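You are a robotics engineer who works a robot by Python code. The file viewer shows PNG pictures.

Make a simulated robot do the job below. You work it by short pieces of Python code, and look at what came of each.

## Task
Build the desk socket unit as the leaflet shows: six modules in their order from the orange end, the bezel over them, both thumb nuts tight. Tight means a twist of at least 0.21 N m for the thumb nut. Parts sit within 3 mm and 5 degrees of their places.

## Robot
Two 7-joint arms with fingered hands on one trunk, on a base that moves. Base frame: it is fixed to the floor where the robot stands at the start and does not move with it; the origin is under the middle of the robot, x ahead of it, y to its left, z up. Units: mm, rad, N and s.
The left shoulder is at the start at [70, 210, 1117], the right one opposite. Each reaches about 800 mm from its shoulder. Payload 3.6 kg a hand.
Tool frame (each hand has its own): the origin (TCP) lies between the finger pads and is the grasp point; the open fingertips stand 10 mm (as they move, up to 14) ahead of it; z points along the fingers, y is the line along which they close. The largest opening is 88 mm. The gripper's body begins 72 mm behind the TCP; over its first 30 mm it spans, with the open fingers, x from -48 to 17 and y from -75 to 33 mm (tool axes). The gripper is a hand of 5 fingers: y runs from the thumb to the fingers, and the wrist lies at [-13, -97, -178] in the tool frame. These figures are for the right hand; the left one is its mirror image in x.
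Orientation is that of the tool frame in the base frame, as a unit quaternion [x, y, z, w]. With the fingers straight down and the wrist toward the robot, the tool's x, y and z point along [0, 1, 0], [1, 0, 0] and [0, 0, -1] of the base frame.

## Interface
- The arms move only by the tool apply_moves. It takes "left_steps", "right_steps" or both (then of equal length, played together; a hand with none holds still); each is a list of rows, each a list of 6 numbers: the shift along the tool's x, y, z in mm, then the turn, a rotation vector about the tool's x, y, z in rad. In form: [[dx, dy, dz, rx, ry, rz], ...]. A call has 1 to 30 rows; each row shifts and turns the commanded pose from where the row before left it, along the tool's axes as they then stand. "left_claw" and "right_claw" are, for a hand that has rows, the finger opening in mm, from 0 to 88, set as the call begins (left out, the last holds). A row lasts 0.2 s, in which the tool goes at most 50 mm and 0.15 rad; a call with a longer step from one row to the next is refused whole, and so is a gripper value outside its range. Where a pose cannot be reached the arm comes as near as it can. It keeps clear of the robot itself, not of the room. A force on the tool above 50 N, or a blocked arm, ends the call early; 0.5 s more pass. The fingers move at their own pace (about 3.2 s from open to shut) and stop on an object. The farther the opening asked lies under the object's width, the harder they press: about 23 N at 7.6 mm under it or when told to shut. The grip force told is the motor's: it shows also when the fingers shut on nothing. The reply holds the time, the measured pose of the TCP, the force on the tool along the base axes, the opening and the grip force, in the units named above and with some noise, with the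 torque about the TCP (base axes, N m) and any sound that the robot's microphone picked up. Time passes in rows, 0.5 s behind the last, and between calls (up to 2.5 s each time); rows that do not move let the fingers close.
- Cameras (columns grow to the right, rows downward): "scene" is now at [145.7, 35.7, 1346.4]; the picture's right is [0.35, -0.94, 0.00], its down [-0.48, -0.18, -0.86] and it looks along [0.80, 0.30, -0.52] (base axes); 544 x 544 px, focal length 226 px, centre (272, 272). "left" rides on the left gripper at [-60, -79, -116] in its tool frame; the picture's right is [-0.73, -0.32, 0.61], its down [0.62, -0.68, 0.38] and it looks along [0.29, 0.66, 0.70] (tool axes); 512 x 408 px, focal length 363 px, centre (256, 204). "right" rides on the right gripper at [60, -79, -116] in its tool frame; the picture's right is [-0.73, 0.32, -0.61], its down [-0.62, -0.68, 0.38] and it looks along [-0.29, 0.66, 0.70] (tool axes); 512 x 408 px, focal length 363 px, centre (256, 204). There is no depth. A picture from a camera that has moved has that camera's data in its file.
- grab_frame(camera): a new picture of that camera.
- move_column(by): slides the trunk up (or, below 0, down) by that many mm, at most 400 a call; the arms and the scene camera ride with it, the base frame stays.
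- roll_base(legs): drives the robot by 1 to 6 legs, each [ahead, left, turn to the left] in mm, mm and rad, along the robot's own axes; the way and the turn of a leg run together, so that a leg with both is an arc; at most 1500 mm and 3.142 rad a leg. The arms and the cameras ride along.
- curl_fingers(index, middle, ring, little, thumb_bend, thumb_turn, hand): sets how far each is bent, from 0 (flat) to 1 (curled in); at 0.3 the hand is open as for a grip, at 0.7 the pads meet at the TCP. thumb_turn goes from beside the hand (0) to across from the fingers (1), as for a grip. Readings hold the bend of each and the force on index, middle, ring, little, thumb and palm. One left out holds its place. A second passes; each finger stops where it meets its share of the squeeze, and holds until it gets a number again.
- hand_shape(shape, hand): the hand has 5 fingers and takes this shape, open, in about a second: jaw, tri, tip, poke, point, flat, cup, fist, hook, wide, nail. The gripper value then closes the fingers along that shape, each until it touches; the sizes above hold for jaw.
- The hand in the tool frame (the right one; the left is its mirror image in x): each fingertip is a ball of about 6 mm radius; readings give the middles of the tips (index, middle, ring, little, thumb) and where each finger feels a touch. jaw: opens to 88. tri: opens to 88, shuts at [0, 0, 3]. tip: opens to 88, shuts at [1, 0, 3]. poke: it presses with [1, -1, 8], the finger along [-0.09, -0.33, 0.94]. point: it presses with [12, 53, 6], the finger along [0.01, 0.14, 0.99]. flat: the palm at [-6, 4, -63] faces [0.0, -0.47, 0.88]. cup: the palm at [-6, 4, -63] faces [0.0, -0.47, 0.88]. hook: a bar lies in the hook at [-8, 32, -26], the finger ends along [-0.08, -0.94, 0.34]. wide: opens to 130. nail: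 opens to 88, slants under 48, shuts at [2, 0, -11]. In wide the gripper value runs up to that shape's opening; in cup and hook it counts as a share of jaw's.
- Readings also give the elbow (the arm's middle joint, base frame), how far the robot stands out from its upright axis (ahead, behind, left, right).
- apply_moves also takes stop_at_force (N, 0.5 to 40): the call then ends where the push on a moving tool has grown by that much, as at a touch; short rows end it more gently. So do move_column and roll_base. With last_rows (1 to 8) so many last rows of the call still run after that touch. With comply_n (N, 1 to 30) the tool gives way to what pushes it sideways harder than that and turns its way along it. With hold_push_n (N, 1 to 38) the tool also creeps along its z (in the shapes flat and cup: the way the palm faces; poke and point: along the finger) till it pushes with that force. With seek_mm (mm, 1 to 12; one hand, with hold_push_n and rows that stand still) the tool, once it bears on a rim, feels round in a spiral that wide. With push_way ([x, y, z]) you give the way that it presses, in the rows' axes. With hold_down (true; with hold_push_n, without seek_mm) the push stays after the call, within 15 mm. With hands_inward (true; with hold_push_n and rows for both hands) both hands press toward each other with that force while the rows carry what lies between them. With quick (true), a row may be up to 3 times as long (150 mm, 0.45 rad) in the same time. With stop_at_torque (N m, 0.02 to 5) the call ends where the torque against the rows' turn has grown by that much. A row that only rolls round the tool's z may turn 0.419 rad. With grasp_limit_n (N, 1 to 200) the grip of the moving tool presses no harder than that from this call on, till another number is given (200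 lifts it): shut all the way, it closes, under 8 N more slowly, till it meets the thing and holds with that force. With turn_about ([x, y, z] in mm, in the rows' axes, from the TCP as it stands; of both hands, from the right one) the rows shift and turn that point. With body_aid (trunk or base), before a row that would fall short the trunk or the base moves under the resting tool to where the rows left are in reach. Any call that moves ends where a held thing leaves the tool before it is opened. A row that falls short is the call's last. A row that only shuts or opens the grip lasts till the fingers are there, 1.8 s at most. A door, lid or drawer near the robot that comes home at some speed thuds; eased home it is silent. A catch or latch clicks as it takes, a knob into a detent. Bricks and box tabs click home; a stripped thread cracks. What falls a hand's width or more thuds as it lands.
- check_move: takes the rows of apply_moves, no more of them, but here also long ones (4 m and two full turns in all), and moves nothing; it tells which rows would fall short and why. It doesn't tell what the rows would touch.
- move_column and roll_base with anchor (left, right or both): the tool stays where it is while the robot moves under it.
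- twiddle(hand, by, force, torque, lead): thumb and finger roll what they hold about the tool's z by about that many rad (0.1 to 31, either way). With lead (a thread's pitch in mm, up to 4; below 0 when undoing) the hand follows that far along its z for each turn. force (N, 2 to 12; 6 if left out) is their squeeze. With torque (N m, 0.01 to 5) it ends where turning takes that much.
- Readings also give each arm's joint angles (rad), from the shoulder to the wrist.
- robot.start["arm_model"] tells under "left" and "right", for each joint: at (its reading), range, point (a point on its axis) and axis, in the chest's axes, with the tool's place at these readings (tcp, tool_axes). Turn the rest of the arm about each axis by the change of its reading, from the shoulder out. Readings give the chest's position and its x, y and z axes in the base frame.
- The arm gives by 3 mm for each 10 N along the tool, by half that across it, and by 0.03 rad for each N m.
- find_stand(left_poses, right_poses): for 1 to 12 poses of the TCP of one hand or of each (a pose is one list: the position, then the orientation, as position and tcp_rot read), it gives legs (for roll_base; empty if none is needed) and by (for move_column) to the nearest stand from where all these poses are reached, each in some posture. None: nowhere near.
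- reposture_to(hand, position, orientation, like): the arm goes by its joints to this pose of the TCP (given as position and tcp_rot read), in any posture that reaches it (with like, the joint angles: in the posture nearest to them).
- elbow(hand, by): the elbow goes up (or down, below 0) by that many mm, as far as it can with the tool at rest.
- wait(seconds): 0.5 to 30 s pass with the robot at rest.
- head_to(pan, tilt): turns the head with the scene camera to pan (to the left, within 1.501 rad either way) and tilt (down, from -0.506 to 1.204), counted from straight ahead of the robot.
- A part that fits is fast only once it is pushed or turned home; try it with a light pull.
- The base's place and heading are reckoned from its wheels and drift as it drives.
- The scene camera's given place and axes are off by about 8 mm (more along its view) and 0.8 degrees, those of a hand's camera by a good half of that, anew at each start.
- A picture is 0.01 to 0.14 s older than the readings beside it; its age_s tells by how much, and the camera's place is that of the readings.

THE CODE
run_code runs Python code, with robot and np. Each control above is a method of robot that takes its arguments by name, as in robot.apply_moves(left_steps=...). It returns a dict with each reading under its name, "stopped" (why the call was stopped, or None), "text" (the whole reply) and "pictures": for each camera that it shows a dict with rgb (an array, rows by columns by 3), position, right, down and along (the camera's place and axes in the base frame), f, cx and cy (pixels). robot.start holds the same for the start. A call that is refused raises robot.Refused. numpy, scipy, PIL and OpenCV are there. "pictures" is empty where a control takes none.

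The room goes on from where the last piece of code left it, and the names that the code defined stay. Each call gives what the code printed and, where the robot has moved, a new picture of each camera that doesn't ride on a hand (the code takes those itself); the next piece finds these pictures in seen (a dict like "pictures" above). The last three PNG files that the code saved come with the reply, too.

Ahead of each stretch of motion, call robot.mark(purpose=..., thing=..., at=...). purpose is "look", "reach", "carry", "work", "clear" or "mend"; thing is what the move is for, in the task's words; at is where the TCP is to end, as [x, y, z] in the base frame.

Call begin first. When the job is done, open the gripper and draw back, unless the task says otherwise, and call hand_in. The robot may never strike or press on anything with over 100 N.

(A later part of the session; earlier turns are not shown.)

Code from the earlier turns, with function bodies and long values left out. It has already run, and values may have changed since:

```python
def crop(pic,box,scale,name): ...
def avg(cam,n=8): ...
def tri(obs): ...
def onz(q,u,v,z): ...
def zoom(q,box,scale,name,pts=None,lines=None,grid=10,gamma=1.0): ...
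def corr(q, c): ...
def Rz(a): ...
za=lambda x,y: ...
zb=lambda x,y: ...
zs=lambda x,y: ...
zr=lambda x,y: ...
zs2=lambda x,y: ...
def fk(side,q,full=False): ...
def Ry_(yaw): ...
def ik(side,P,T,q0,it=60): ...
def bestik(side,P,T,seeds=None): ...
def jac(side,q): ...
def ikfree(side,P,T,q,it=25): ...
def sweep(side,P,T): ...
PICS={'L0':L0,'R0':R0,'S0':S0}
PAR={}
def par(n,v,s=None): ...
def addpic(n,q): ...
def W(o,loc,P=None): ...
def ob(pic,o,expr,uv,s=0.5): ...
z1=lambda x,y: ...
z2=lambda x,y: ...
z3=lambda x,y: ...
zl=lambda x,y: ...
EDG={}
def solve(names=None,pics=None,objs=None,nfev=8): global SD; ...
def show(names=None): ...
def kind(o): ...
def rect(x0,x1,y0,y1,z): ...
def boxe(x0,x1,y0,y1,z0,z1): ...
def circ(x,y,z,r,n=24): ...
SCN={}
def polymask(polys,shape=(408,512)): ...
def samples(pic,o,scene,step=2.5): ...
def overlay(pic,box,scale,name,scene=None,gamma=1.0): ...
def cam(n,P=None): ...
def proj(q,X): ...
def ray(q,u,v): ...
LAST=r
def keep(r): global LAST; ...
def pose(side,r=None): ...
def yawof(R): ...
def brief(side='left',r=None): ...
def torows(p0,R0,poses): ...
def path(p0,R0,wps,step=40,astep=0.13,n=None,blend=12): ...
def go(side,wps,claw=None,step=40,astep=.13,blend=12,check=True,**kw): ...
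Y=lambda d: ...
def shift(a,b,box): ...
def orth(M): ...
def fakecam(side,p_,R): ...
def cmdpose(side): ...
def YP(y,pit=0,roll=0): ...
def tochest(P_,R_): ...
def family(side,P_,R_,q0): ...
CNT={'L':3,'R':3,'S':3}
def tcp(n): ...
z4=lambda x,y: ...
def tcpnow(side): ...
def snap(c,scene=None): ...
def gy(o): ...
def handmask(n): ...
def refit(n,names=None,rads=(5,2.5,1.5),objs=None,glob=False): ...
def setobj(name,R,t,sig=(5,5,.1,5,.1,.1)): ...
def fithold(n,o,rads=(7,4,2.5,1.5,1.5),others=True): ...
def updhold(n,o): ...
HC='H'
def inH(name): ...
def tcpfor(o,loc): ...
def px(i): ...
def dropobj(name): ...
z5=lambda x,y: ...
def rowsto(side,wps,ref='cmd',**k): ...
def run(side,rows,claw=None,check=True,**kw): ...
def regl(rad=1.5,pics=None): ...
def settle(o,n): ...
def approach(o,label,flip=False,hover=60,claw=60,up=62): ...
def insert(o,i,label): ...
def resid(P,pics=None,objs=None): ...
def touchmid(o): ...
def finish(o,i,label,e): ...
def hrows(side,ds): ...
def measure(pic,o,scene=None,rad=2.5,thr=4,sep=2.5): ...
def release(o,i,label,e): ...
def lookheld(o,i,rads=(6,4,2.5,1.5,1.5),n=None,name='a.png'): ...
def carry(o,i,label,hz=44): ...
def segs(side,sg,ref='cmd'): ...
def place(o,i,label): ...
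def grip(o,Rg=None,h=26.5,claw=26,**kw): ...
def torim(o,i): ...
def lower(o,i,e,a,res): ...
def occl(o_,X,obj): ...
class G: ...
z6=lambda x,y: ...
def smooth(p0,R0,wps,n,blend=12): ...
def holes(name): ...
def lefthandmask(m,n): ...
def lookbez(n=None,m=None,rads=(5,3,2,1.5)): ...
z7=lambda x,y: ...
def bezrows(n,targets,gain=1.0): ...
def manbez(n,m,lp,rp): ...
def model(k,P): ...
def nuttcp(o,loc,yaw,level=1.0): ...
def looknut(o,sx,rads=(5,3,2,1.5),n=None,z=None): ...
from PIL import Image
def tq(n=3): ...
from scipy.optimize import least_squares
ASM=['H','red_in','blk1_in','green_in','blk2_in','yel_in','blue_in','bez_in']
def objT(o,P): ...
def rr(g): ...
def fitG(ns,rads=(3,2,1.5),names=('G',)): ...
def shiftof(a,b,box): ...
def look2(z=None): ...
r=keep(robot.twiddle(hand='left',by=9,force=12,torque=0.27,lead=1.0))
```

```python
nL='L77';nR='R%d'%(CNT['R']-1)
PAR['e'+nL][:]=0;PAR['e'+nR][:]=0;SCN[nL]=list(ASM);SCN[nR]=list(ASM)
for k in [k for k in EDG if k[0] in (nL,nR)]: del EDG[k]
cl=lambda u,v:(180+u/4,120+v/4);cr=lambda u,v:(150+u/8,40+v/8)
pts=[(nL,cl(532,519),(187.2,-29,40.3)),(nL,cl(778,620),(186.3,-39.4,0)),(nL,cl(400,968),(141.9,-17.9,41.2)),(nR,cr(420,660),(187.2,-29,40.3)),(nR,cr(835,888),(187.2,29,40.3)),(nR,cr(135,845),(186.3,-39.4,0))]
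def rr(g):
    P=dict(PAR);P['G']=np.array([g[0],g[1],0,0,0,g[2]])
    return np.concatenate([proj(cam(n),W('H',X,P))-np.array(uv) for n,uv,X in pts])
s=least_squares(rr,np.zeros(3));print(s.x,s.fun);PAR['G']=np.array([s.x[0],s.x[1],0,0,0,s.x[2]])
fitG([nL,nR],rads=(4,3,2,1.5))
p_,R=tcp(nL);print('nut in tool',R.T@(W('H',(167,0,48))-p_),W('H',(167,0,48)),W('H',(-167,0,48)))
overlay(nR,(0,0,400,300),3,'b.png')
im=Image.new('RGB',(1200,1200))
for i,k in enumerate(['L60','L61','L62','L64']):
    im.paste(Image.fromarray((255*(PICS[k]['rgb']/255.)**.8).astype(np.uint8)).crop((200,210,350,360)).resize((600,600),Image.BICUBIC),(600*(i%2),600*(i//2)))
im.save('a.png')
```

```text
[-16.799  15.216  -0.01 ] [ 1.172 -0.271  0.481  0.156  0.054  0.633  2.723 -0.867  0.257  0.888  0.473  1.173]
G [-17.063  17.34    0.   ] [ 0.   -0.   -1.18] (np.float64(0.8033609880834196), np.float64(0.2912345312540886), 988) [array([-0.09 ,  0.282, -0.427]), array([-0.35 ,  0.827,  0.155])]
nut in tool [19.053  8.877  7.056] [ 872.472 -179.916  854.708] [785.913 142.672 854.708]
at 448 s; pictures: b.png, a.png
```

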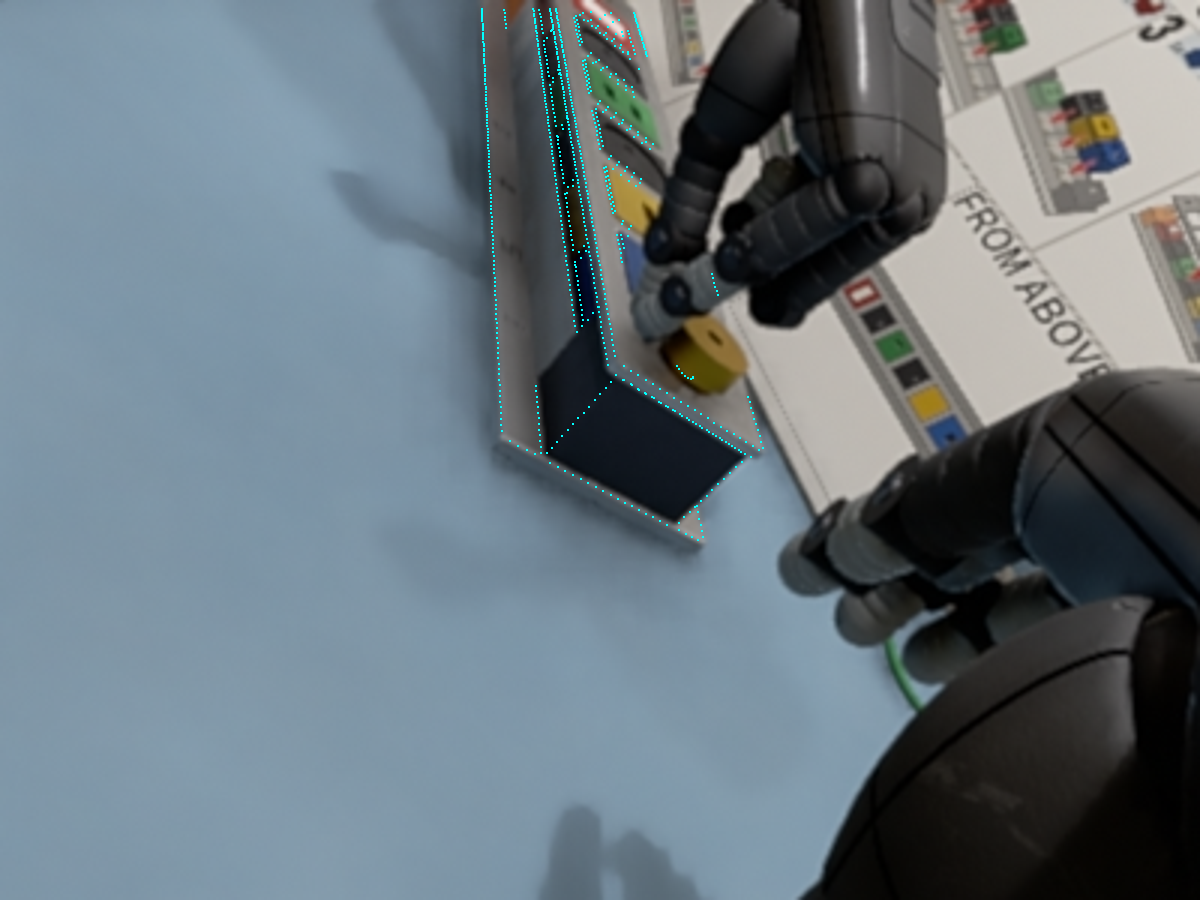

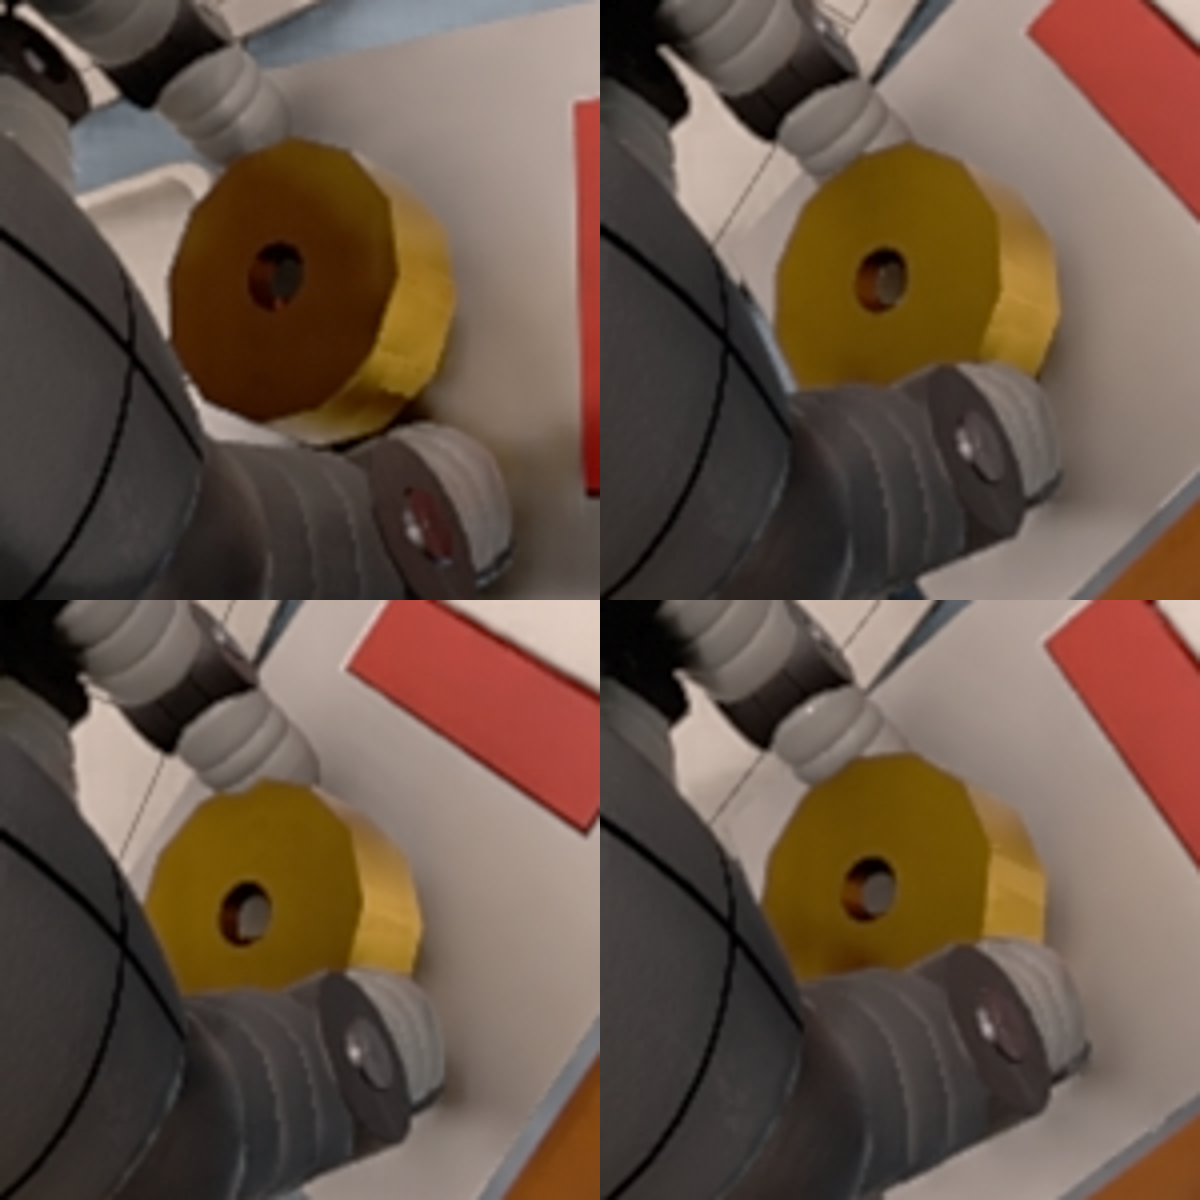

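```python
CH_P=np.array(LAST['chest position']);CH_R=np.array(LAST['chest axes']).T;q0=np.array(LAST['left_joint angles'])
for y in (20,10,0,-10):
    q,e_,mg=ik('left',*tochest(W(HC,(167,0,53)),Y(y)),q0,60);print(y,round(e_,1),round(mg,2),q.round(2))
robot.mark(purpose='mend',thing='thumb nut at the dark end',at=[float(x) for x in W(HC,(167,0,52.5))])
run('left',[[-1,0,-5,0,0,0],[0,0,-11,0,0,-0.05]],check=False)
rows=segs('left',[([(W(HC,(167,0,70)),Y(0))],dict(n=8))],ref='cmd');print(np.round(rows,2))
run('left',rows,claw=40)
n=snap('L',ASM);m=snap('R',ASM);lefthandmask(m,n);fitG([n,m],rads=(6,3,2,1.5))
looknut('nut2',1,z=41.8,n=n);
```

```text
20 0.0 0.09 [ 1.25 -0.31 -1.7   0.8   0.7  -1.19  1.45]
10 0.0 0.16 [ 1.23 -0.24 -1.65  0.9   0.67 -1.12  1.3 ]
0 0.0 0.22 [ 1.21 -0.18 -1.6   0.95  0.67 -1.04  1.12]
-10 0.0 0.26 [ 1.18 -0.14 -1.55  0.98  0.71 -0.96  0.9 ]
t=449.3 left p=[ 853.  -189.5  876.1] yaw=-39.2 z=[ 0.008 -0.012 -1.   ] F=[-0.4, -0.7, 0.1] T=[0.01, 0.02, 0.01] gap=1.1 grip=2.9 ff=[0.1, 0.1, 0.1, 0.0, 0.0, 0.0] stop=None
   tips [[-2.0, -7.3, -1.0], [7.3, -3.8, -46.4], [21.2, -3.7, -53.3], [30.6, -4.8, -57.6], [4.3, 3.2, -2.2]] q [1.192, -0.042, -1.487, 1.082, 1.045, -0.829, 0.241]
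   extra {"left joints allow a turn about the tool's z of": [0.698, -1.222]}
[[ 1.26  0.61  0.03  0.    0.   -0.04]
 [ 2.46  1.32  0.07  0.    0.   -0.09]
 [ 2.92  1.91  0.09  0.    0.   -0.11]
 [ 2.7   2.21  0.09  0.    0.   -0.11]
 [ 2.45  2.48  0.08  0.    0.   -0.11]
 [ 2.17  2.73  0.08  0.    0.   -0.11]
 [ 1.5   2.36  0.06  0.    0.   -0.09]
 [ 0.64  1.24  0.03  0.    0.   -0.04]]
t=451.5 left p=[ 873.4 -180.7  876.4] yaw=0.1 z=[ 0.004  0.001 -1.   ] F=[0.4, -0.1, -0.2] T=[-0.01, 0.0, 0.01] gap=40.6 grip=0.1 ff=[0.0, 0.0, 0.1, 0.1, 0.1, 0.1] stop=None
   tips [[0.5, 26.3, 3.1], [7.4, -3.2, -40.0], [21.4, -4.7, -45.9], [31.5, -6.5, -52.5], [0.8, -26.7, 3.5]] q [1.187, -0.173, -1.499, 1.004, 0.611, -1.117, 1.075]
   extra {"left joints allow a turn about the tool's z of": [1.222, -0.524]}
G [-16.951  16.287   0.001] [ 0.   -0.   -0.92] (np.float64(0.9736880173982507), np.float64(0.3383682361026782), 1217) [array([0.981, 0.668, 2.193]), array([-0.915,  0.192, -0.279])]
hold nut2 [-0.22 -0.14 27.9 ] rot deg [  0.31   0.36 -93.18] sd [0.234 0.161 0.015 0.355 0.007 0.008]
  NUT L78 [  0.95   0.39 357.  ] base [-0.272  2.299 39.504] top [-0.243  2.34  52.089] top on axis 55.33 lean [0.128 0.188] yaw 3.2 tcp [-0.446  2.386 67.4  ] true-cmd [ 0.174  2.154 -3.126] e [ 0.999  0.653  2.199 -0.001  0.001  0.001]
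at 451 s; pictures: scene, a.png
```

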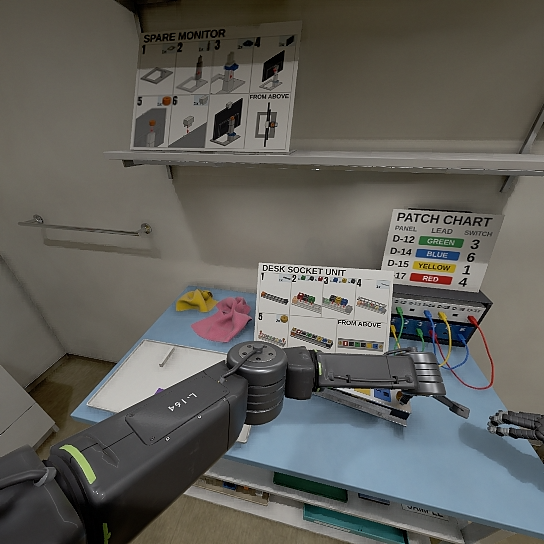

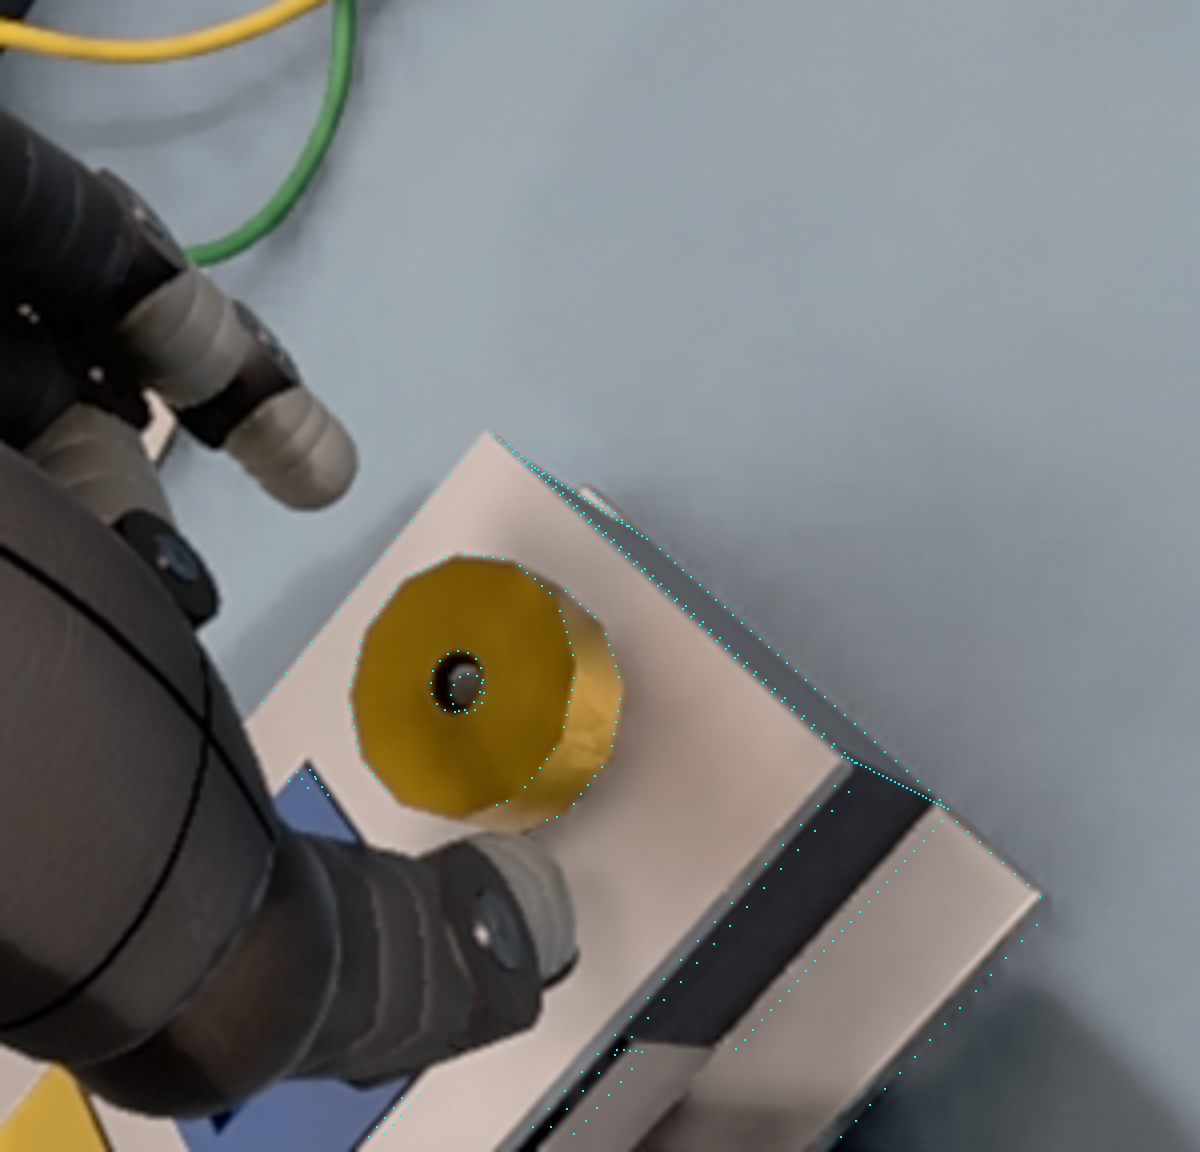

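```python
PAR['G']=np.array([-17.06,17.34,0,0,0,np.radians(-1.18)]);PAR['e'+n][:]=0;PAR['e'+m][:]=0
for k in [k for k in EDG if k[0] in (n,m)]: del EDG[k]
fitG([n,m],rads=(2,2,1.5));looknut('nut2',1,n=n,rads=(2,2,1.5))
robot.mark(purpose='work',thing='thumb nut at the dark end',at=[float(x) for x in W(HC,(167,0,52.5))])
R=Y(18.5);tgt=W(HC,(167,0,52.3))+R@np.array([1.0,0.4,0])
rows=segs('left',[([(tgt,R)],dict(n=5))],ref=0.8);print(np.round(rows,2))
run('left',rows,claw=37)
looknut('nut2',1,z=41.8);
```

```text
G [-17.001  16.356   0.001] [ 0.    -0.    -0.941] (np.float64(0.9713563885567972), np.float64(0.3391932696157014), 1217) [array([0.942, 0.689, 2.172]), array([-0.947,  0.258, -0.271])]
hold nut2 [-0.22 -0.14 27.9 ] rot deg [  0.31   0.38 -93.27] sd [0.234 0.161 0.015 0.355 0.007 0.008]
  NUT L78 [  0.98   0.37 359.  ] base [-0.266  2.324 39.467] top [-0.233  2.366 52.052] top on axis 55.32 lean [0.15  0.191] yaw 3.3 tcp [-0.434  2.411 67.366] true-cmd [ 0.135  2.187 -3.161] e [ 0.994  0.681  2.25  -0.001  0.001  0.001]
[[ 0.01 -0.21  1.85  0.   -0.   -0.04]
 [ 0.04 -0.42  3.69  0.   -0.   -0.08]
 [ 0.09 -0.51  4.62  0.   -0.   -0.09]
 [ 0.11 -0.4   3.69  0.   -0.   -0.08]
 [ 0.07 -0.19  1.85  0.   -0.   -0.04]]
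t=452.9 left p=[ 871.  -180.1  861.4] yaw=18.6 z=[-0.007  0.    -1.   ] F=[0.2, 0.5, 0.2] T=[0.0, -0.01, 0.01] gap=37.0 grip=0.1 ff=[0.0, 0.0, 0.0, 0.0, 0.0, 0.0] stop=None
   tips [[-0.4, 23.5, 2.9], [6.9, -3.7, -38.6], [21.4, -4.7, -45.9], [31.5, -6.5, -52.5], [0.0, -24.9, 2.7]] q [1.148, -0.297, -1.489, 0.838, 0.504, -1.257, 1.344]
   extra {"left joints allow a turn about the tool's z of": [1.396, -0.175]}
hold nut2 [-0.47  2.42 12.37] rot deg [ -0.29  -0.18 -74.4 ] sd [0.148 0.186 0.013 0.313 0.005 0.006]
  NUT L79 [  0.72   0.26 362.  ] base [ 0.136  0.117 41.697] top [ 0.178  0.13  54.281] top on axis 54.25 lean [0.194 0.058] yaw 3.1 tcp [-0.154 -2.244 54.084] true-cmd [ 0.903 -0.951 -0.476] e [ 0.094  0.898 -0.38  -0.001 -0.001  0.001]
at 453 s; pictures: scene, a.png
```

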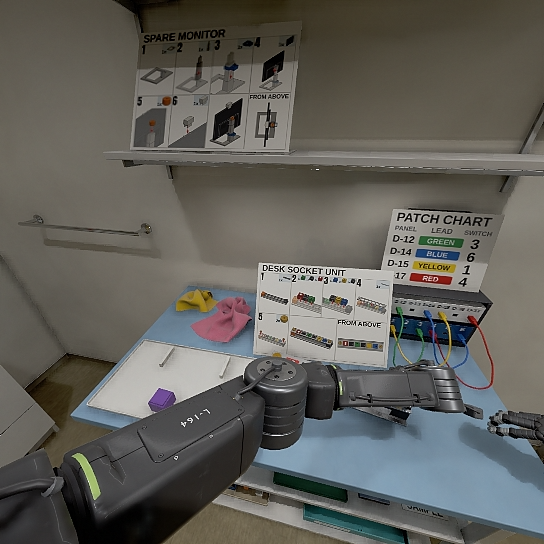

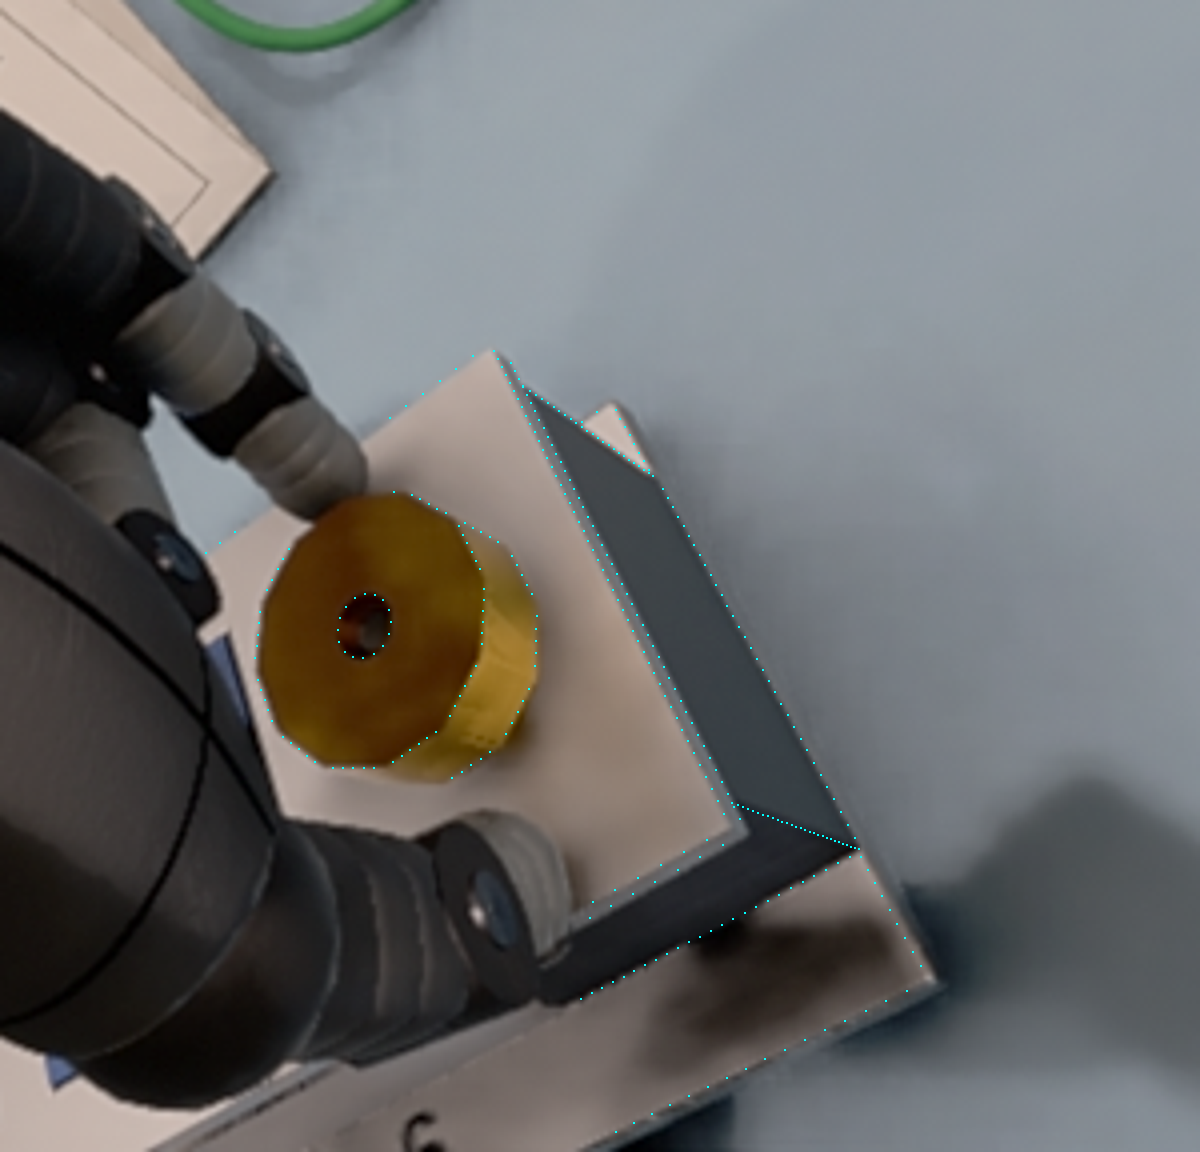

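```python
run('left',[[0.2,1.15,0.6,0,0,0]]*2,check=False)
run('left',[[0]*6]*4,claw=10,check=False,grasp_limit_n=22)
print('mean F tool',pose('left')[1].T@np.array(LAST['left_mean force']))
looknut('nut2',1,z=41.8);
```

```text
t=453.7 left p=[ 872.1 -178.8  858.5] yaw=18.6 z=[-0.006 -0.001 -1.   ] F=[-0.4, 0.6, -0.3] T=[-0.03, -0.03, -0.01] gap=37.0 grip=0.1 ff=[0.0, 0.0, 0.1, 0.0, 0.1, 0.0] stop=None
   tips [[-0.4, 23.5, 2.9], [6.9, -3.7, -38.6], [21.4, -4.7, -45.9], [31.5, -6.5, -52.5], [0.0, -24.9, 2.7]] q [1.145, -0.297, -1.491, 0.829, 0.503, -1.248, 1.34]
   extra {"left joints allow a turn about the tool's z of": [1.396, 0.0]}
t=455.5 left p=[ 872.1 -178.8  858.1] yaw=18.6 z=[-0.006 -0.001 -1.   ] F=[0.5, -0.1, -0.7] T=[0.0, -0.01, 0.01] gap=21.2 grip=22.3 ff=[19.9, 0.0, 0.1, 0.0, 20.1, 0.0] stop=None
   tips [[0.4, 17.2, 3.4], [7.7, -2.5, -47.8], [21.2, -5.8, -52.8], [30.0, -6.4, -58.0], [0.8, -16.3, 1.1]] q [1.145, -0.297, -1.491, 0.829, 0.503, -1.248, 1.34]
   extra {'left_mean force': [0.04, -0.25, 0.01], 'left_touch': [[0.0, 14.1, 3.5], None, None, None, [0.2, -12.7, 2.4]], 'right_mean force': [0.06, 0.04, -0.06], "left joints allow a turn about the tool's z of": [1.396, 0.0]}
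mean F tool [-0.25  -0.042 -0.01 ]
hold nut2 [-1.75  0.82  9.66] rot deg [ -0.18  -0.28 -75.01] sd [0.185 0.215 0.015 0.353 0.005 0.008]
  NUT L80 [  0.82   0.31 364.  ] base [ 0.176  0.108 41.616] top [ 0.188  0.105 54.2  ] top on axis 54.14 lean [ 0.052 -0.011] yaw 3.6 tcp [-1.504 -0.761 51.28 ] true-cmd [-0.38  -1.737 -1.966] e [ 0.576  0.614 -0.564 -0.002 -0.     0.001]
at 456 s; pictures: scene, a.png
```

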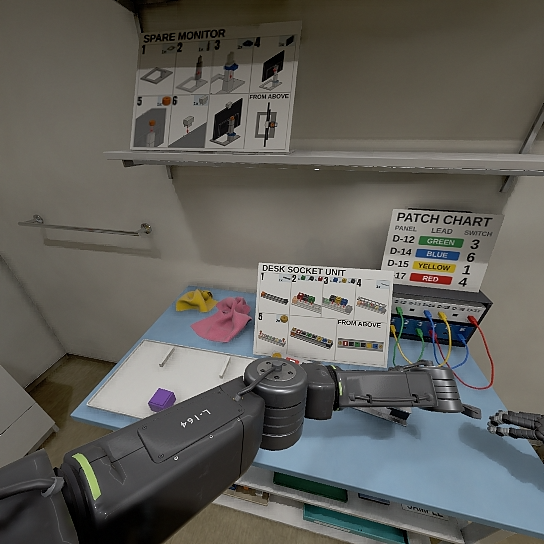

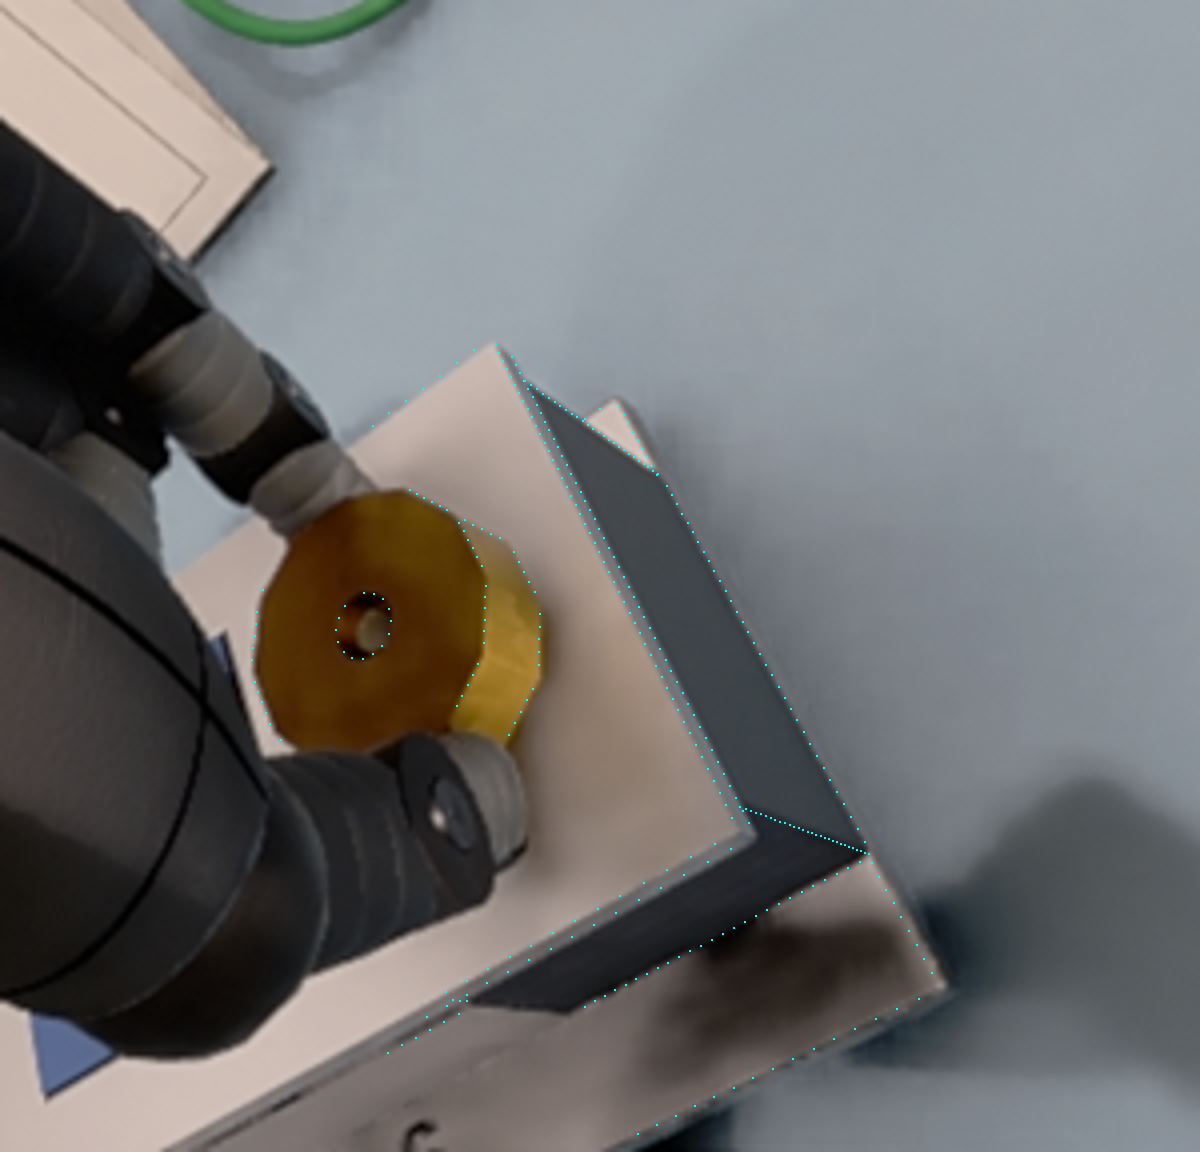

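```python
run('left',[[0,0,0,0,0,0.035]]*4,check=False,stop_at_torque=0.3)
tq(1)
looknut('nut2',1,z=41.8);
```

```text
t=456.8 left p=[ 872.3 -177.6  859. ] yaw=10.9 z=[-0.004 -0.005 -1.   ] F=[-2.2, 1.5, -0.1] T=[0.04, -0.02, 0.09] gap=20.8 grip=21.8 ff=[19.3, 0.0, 0.1, 0.0, 20.4, 0.1] stop=None
   tips [[-0.7, 16.4, 3.1], [7.3, -2.2, -49.7], [20.0, -5.4, -54.4], [30.3, -6.0, -57.6], [-2.0, -17.1, 1.7]] q [1.143, -0.237, -1.489, 0.906, 0.525, -1.183, 1.234]
   extra {'left_touch': [[0.2, 13.9, 3.4], None, None, None, [-2.0, -12.8, 2.2]], "left joints allow a turn about the tool's z of": [1.222, -0.175]}
Tz [0.09, 0.11] mean 0.1 F tool [ 1.798 -0.369 -0.708] touch [[0.2, 13.7, 2.7], None, None, None, [-2.3, -12.8, 1.8]] ff [19.4, 0.1, 0.1, 0.0, 20.4, 0.0] tips [-0.2, 17.0, 3.4] [-2.0, -17.1, 1.7]
hold nut2 [-2.01  0.71  9.92] rot deg [ -0.23   0.2  -82.23] sd [0.237 0.221 0.018 0.388 0.007 0.012]
  NUT L81 [  0.8    0.25 313.  ] base [-0.112  1.891 40.354] top [-0.095  1.949 52.938] top on axis 55.09 lean [0.075 0.266] yaw 3.0 tcp [-2.204  1.399 50.272] true-cmd [-0.703  0.151 -2.873] e [ 0.657  0.108  1.595 -0.002  0.001  0.001]
at 457 s; pictures: scene, a.png
```

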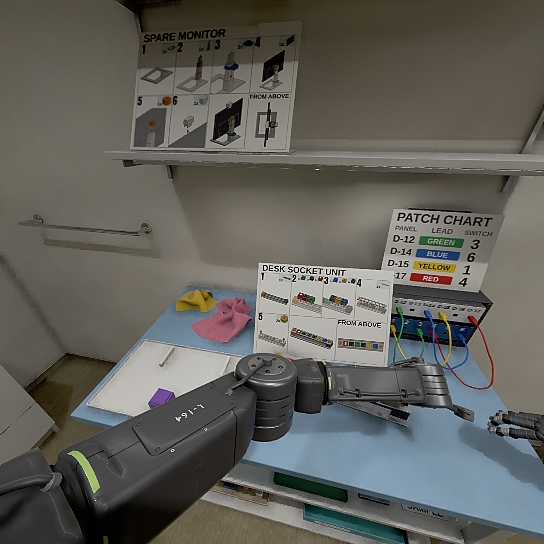

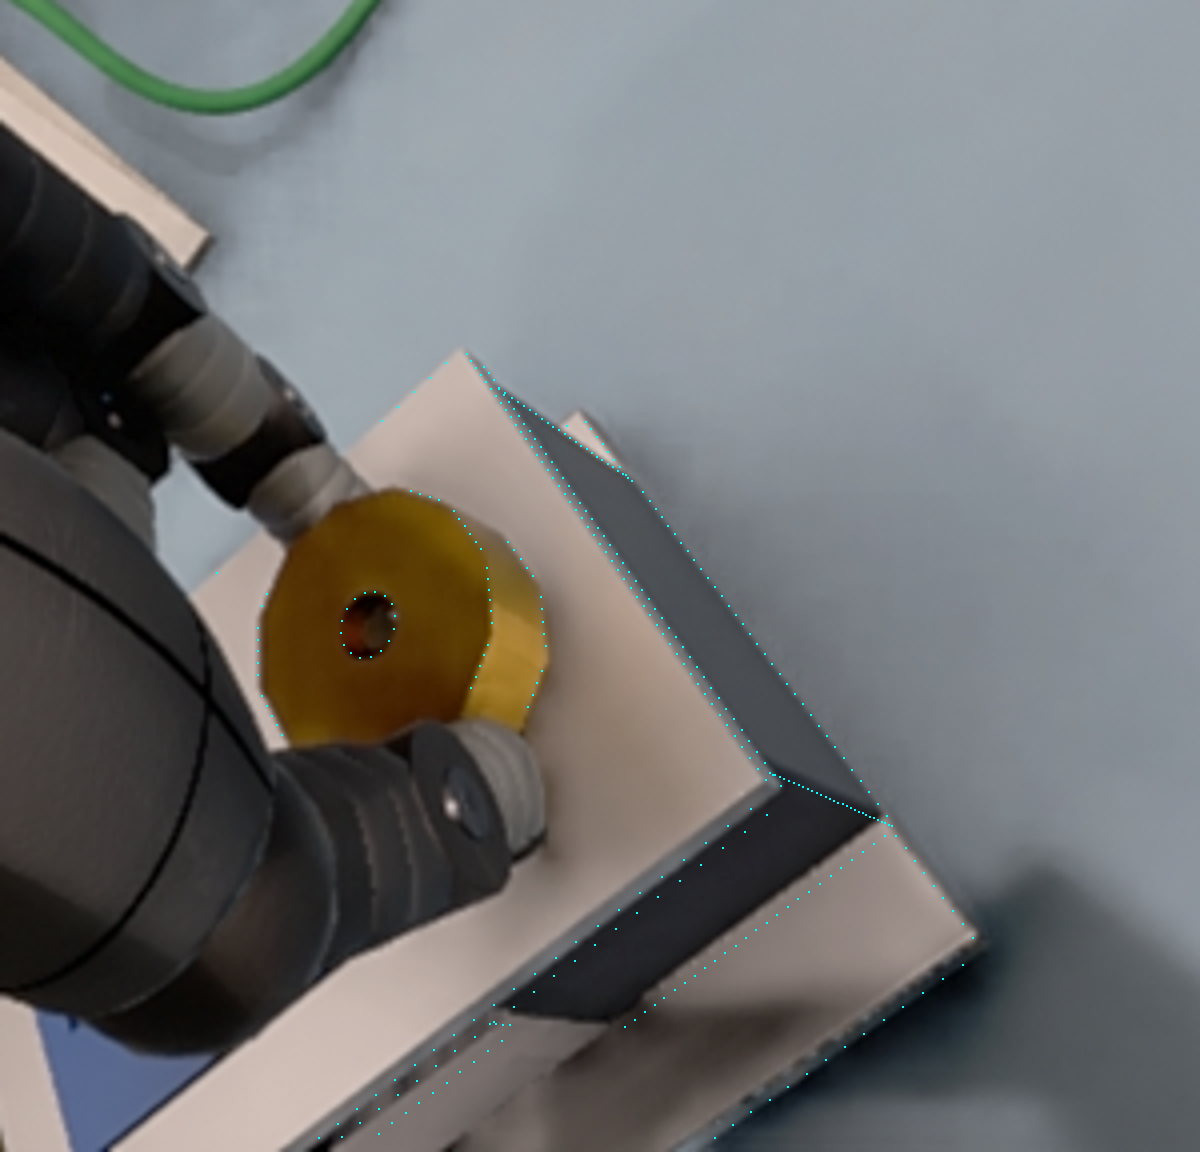

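```python
def twist(nrow,piv):
    run('left',[[0,0,0,0,0,0.035]]*nrow,check=False,stop_at_torque=0.3,turn_about=[0,piv,0])
    F=pose('left')[1].T@np.array(LAST['left_wrist_force']);print('   Ftool',F,'Tz',LAST['left_wrist_torque'][2]);return F,LAST['left_wrist_torque'][2]
F,T=twist(3,13)
if abs(F[0])<3.2 and T<0.24: F,T=twist(3,float(np.clip(12+2.5*F[0],4,20)) if False else 12)
tq(1)
looknut('nut2',1,z=41.8);
```

```text
t=458.5 left p=[ 871.5 -175.1  859.2] yaw=4.9 z=[-0.003 -0.    -1.   ] F=[-1.2, 1.1, 0.0] T=[0.03, 0.01, 0.19] gap=21.3 grip=21.8 ff=[20.4, 0.0, 0.0, 0.1, 21.2, 0.0] stop=None
   tips [[-0.9, 16.3, 3.2], [7.3, -2.2, -49.7], [20.9, -4.2, -54.8], [30.9, -5.5, -59.6], [-4.3, -17.3, 2.2]] q [1.143, -0.202, -1.485, 0.942, 0.553, -1.134, 1.138]
   extra {'left_touch': [[-1.4, 13.7, 3.1], None, None, None, [-2.9, -13.4, 2.5]], "left joints allow a turn about the tool's z of": [1.222, -0.349]}
   Ftool [ 1.199 -1.101  0.003] Tz 0.19
t=459.7 left p=[ 874.7 -172.8  858.7] yaw=-1.3 z=[-0.006  0.    -1.   ] F=[4.1, 3.2, -1.2] T=[0.02, 0.02, 0.01] gap=15.0 grip=21.0 ff=[7.3, 0.1, 0.0, 0.0, 0.1, 0.0] stop=None
   tips [[-4.1, -3.0, -3.4], [7.3, -2.2, -49.7], [20.9, -4.2, -54.8], [30.9, -5.5, -59.6], [4.7, 5.9, -7.3]] q [1.157, -0.164, -1.508, 0.979, 0.607, -1.068, 1.044]
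   extra {'left_touch': [[-3.9, -1.7, -4.8], None, None, None, None], "left joints allow a turn about the tool's z of": [1.047, -0.524]}
   Ftool [3.292 4.033 1.177] Tz 0.01
Tz [0.01, -0.03] mean -0.01 F tool [ 2.049  1.642 -2.199] touch None ff [0.1, 0.0, 0.1, 0.0, 0.1, 0.0] tips [-3.8, -1.8, -1.0] [4.8, 3.7, -4.6]
hold nut2 [-3.19 -1.51 12.38] rot deg [ -3.3    1.34 -92.46] sd [0.99  0.8   0.071 2.137 0.038 0.031]
  NUT L82 [ 1.22  0.59 80.  ] base [-1.806 -0.48  41.224] top [-1.256 -0.853 53.79 ] top on axis 53.33 lean [ 2.503 -1.701] yaw 0.9 tcp [-4.417  1.956 53.593] true-cmd [-0.018  0.158  0.681] e [-0.549  0.294 -0.148 -0.    -0.     0.   ]
at 460 s; pictures: scene, a.png
```

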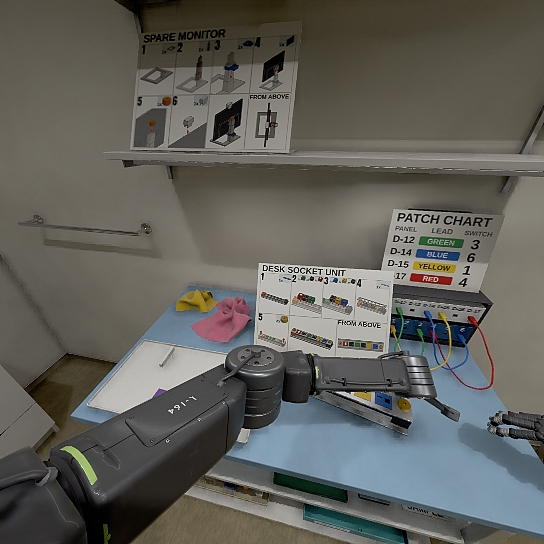

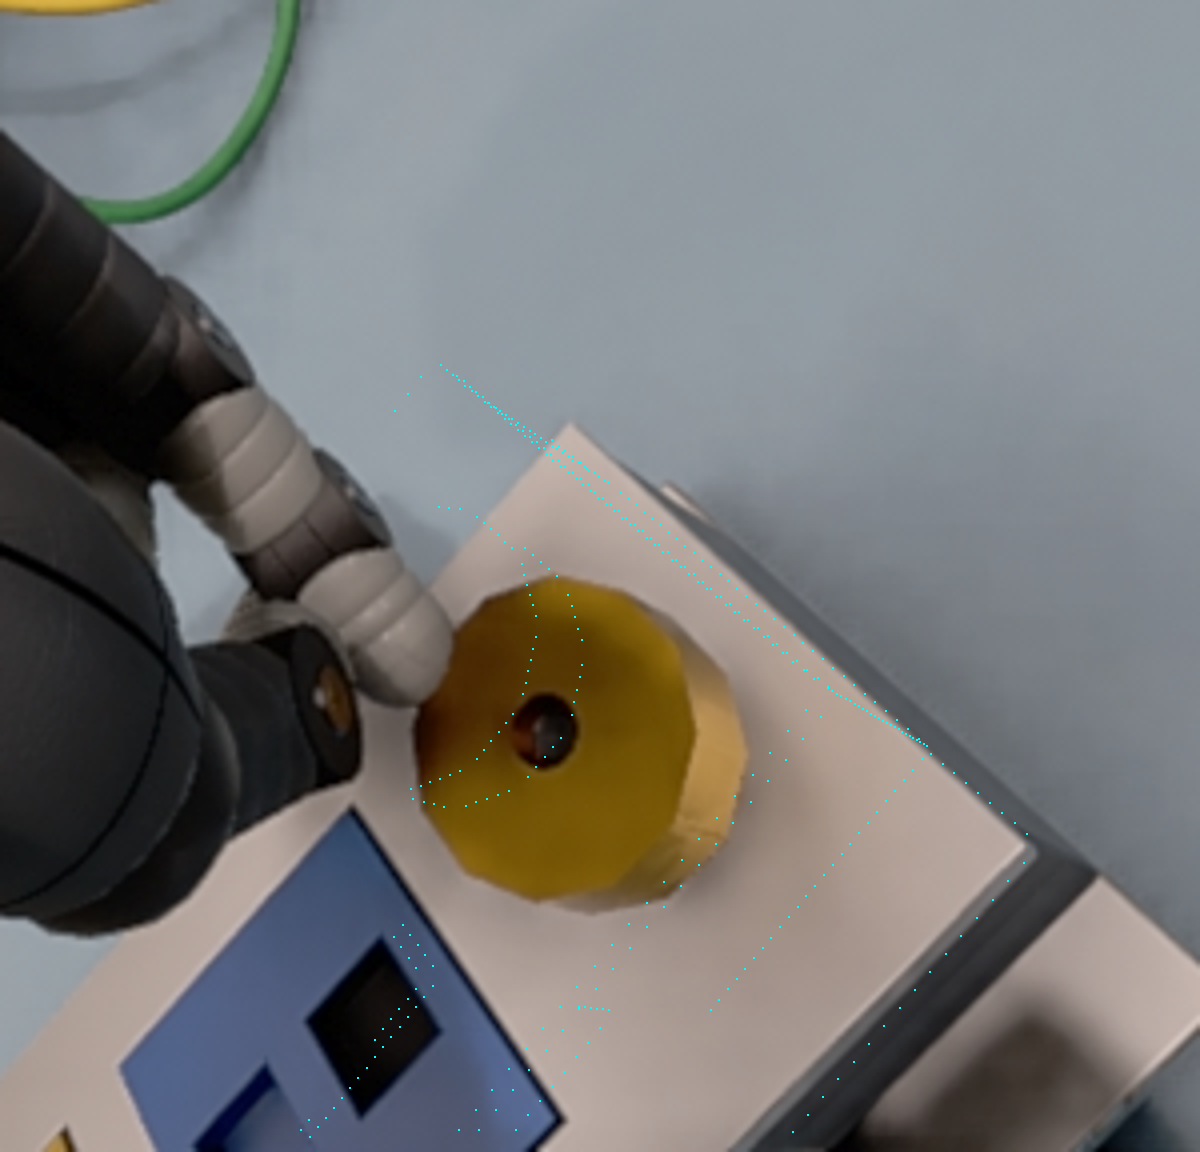

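```python
nL='L82';nR=snap('R',ASM)
PAR['e'+nL][:]=0;PAR['e'+nR][:]=[-0.6,0.55,-0.2,0.001,0,0.001];SCN[nL]=list(ASM);lefthandmask(nR,nL)
for k in [k for k in EDG if k[0] in (nL,nR)]: del EDG[k]
pts=[(nL,cl(1027,847),(187.2,-29,40.3)),(nL,cl(571,422),(187.2,29,40.3)),(nL,cl(566,1120),(141.9,-17.9,41.2)),(nL,cl(350,806),(141.9,17.9,41.2)),(nL,cl(119,1067),(103.1,17.9,41.2))]
s=least_squares(rr,np.zeros(3));print(s.x,s.fun);PAR['G']=np.array([s.x[0],s.x[1],0,0,0,s.x[2]])
fitG([nL,nR],rads=(3,2,2,1.5))
looknut('nut2',1,z=41.8,n=nL);
overlay(nR,(0,0,400,300),3,'b.png')
```

```text
[-13.3     7.038  -0.073] [ 1.836 -0.741  0.388 -0.549 -2.183  0.    -0.665  0.589 -0.366  0.471]
G [-14.515   7.406   0.   ] [ 0.    -0.    -4.249] (np.float64(0.8801132300939556), np.float64(0.3346956706003781), 1358) [array([-0.749,  0.174, -0.545]), array([-0.591,  1.058,  0.194])]
hold nut2 [-12.76 -17.35  11.74] rot deg [ -0.15   0.01 -87.61] sd [0.105 0.097 0.011 0.21  0.005 0.006]
  NUT L82 [  0.75   0.39 424.  ] base [ 0.116  0.032 42.431] top [ 0.167  0.072 55.015] top on axis 55.0 lean [0.23  0.182] yaw 26.0 tcp [-8.178 19.956 54.093] true-cmd [-0.262  0.037  1.18 ] e [-0.731  0.187 -0.522 -0.001 -0.001  0.002]
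at 460 s; pictures: scene, a.png, b.png
```

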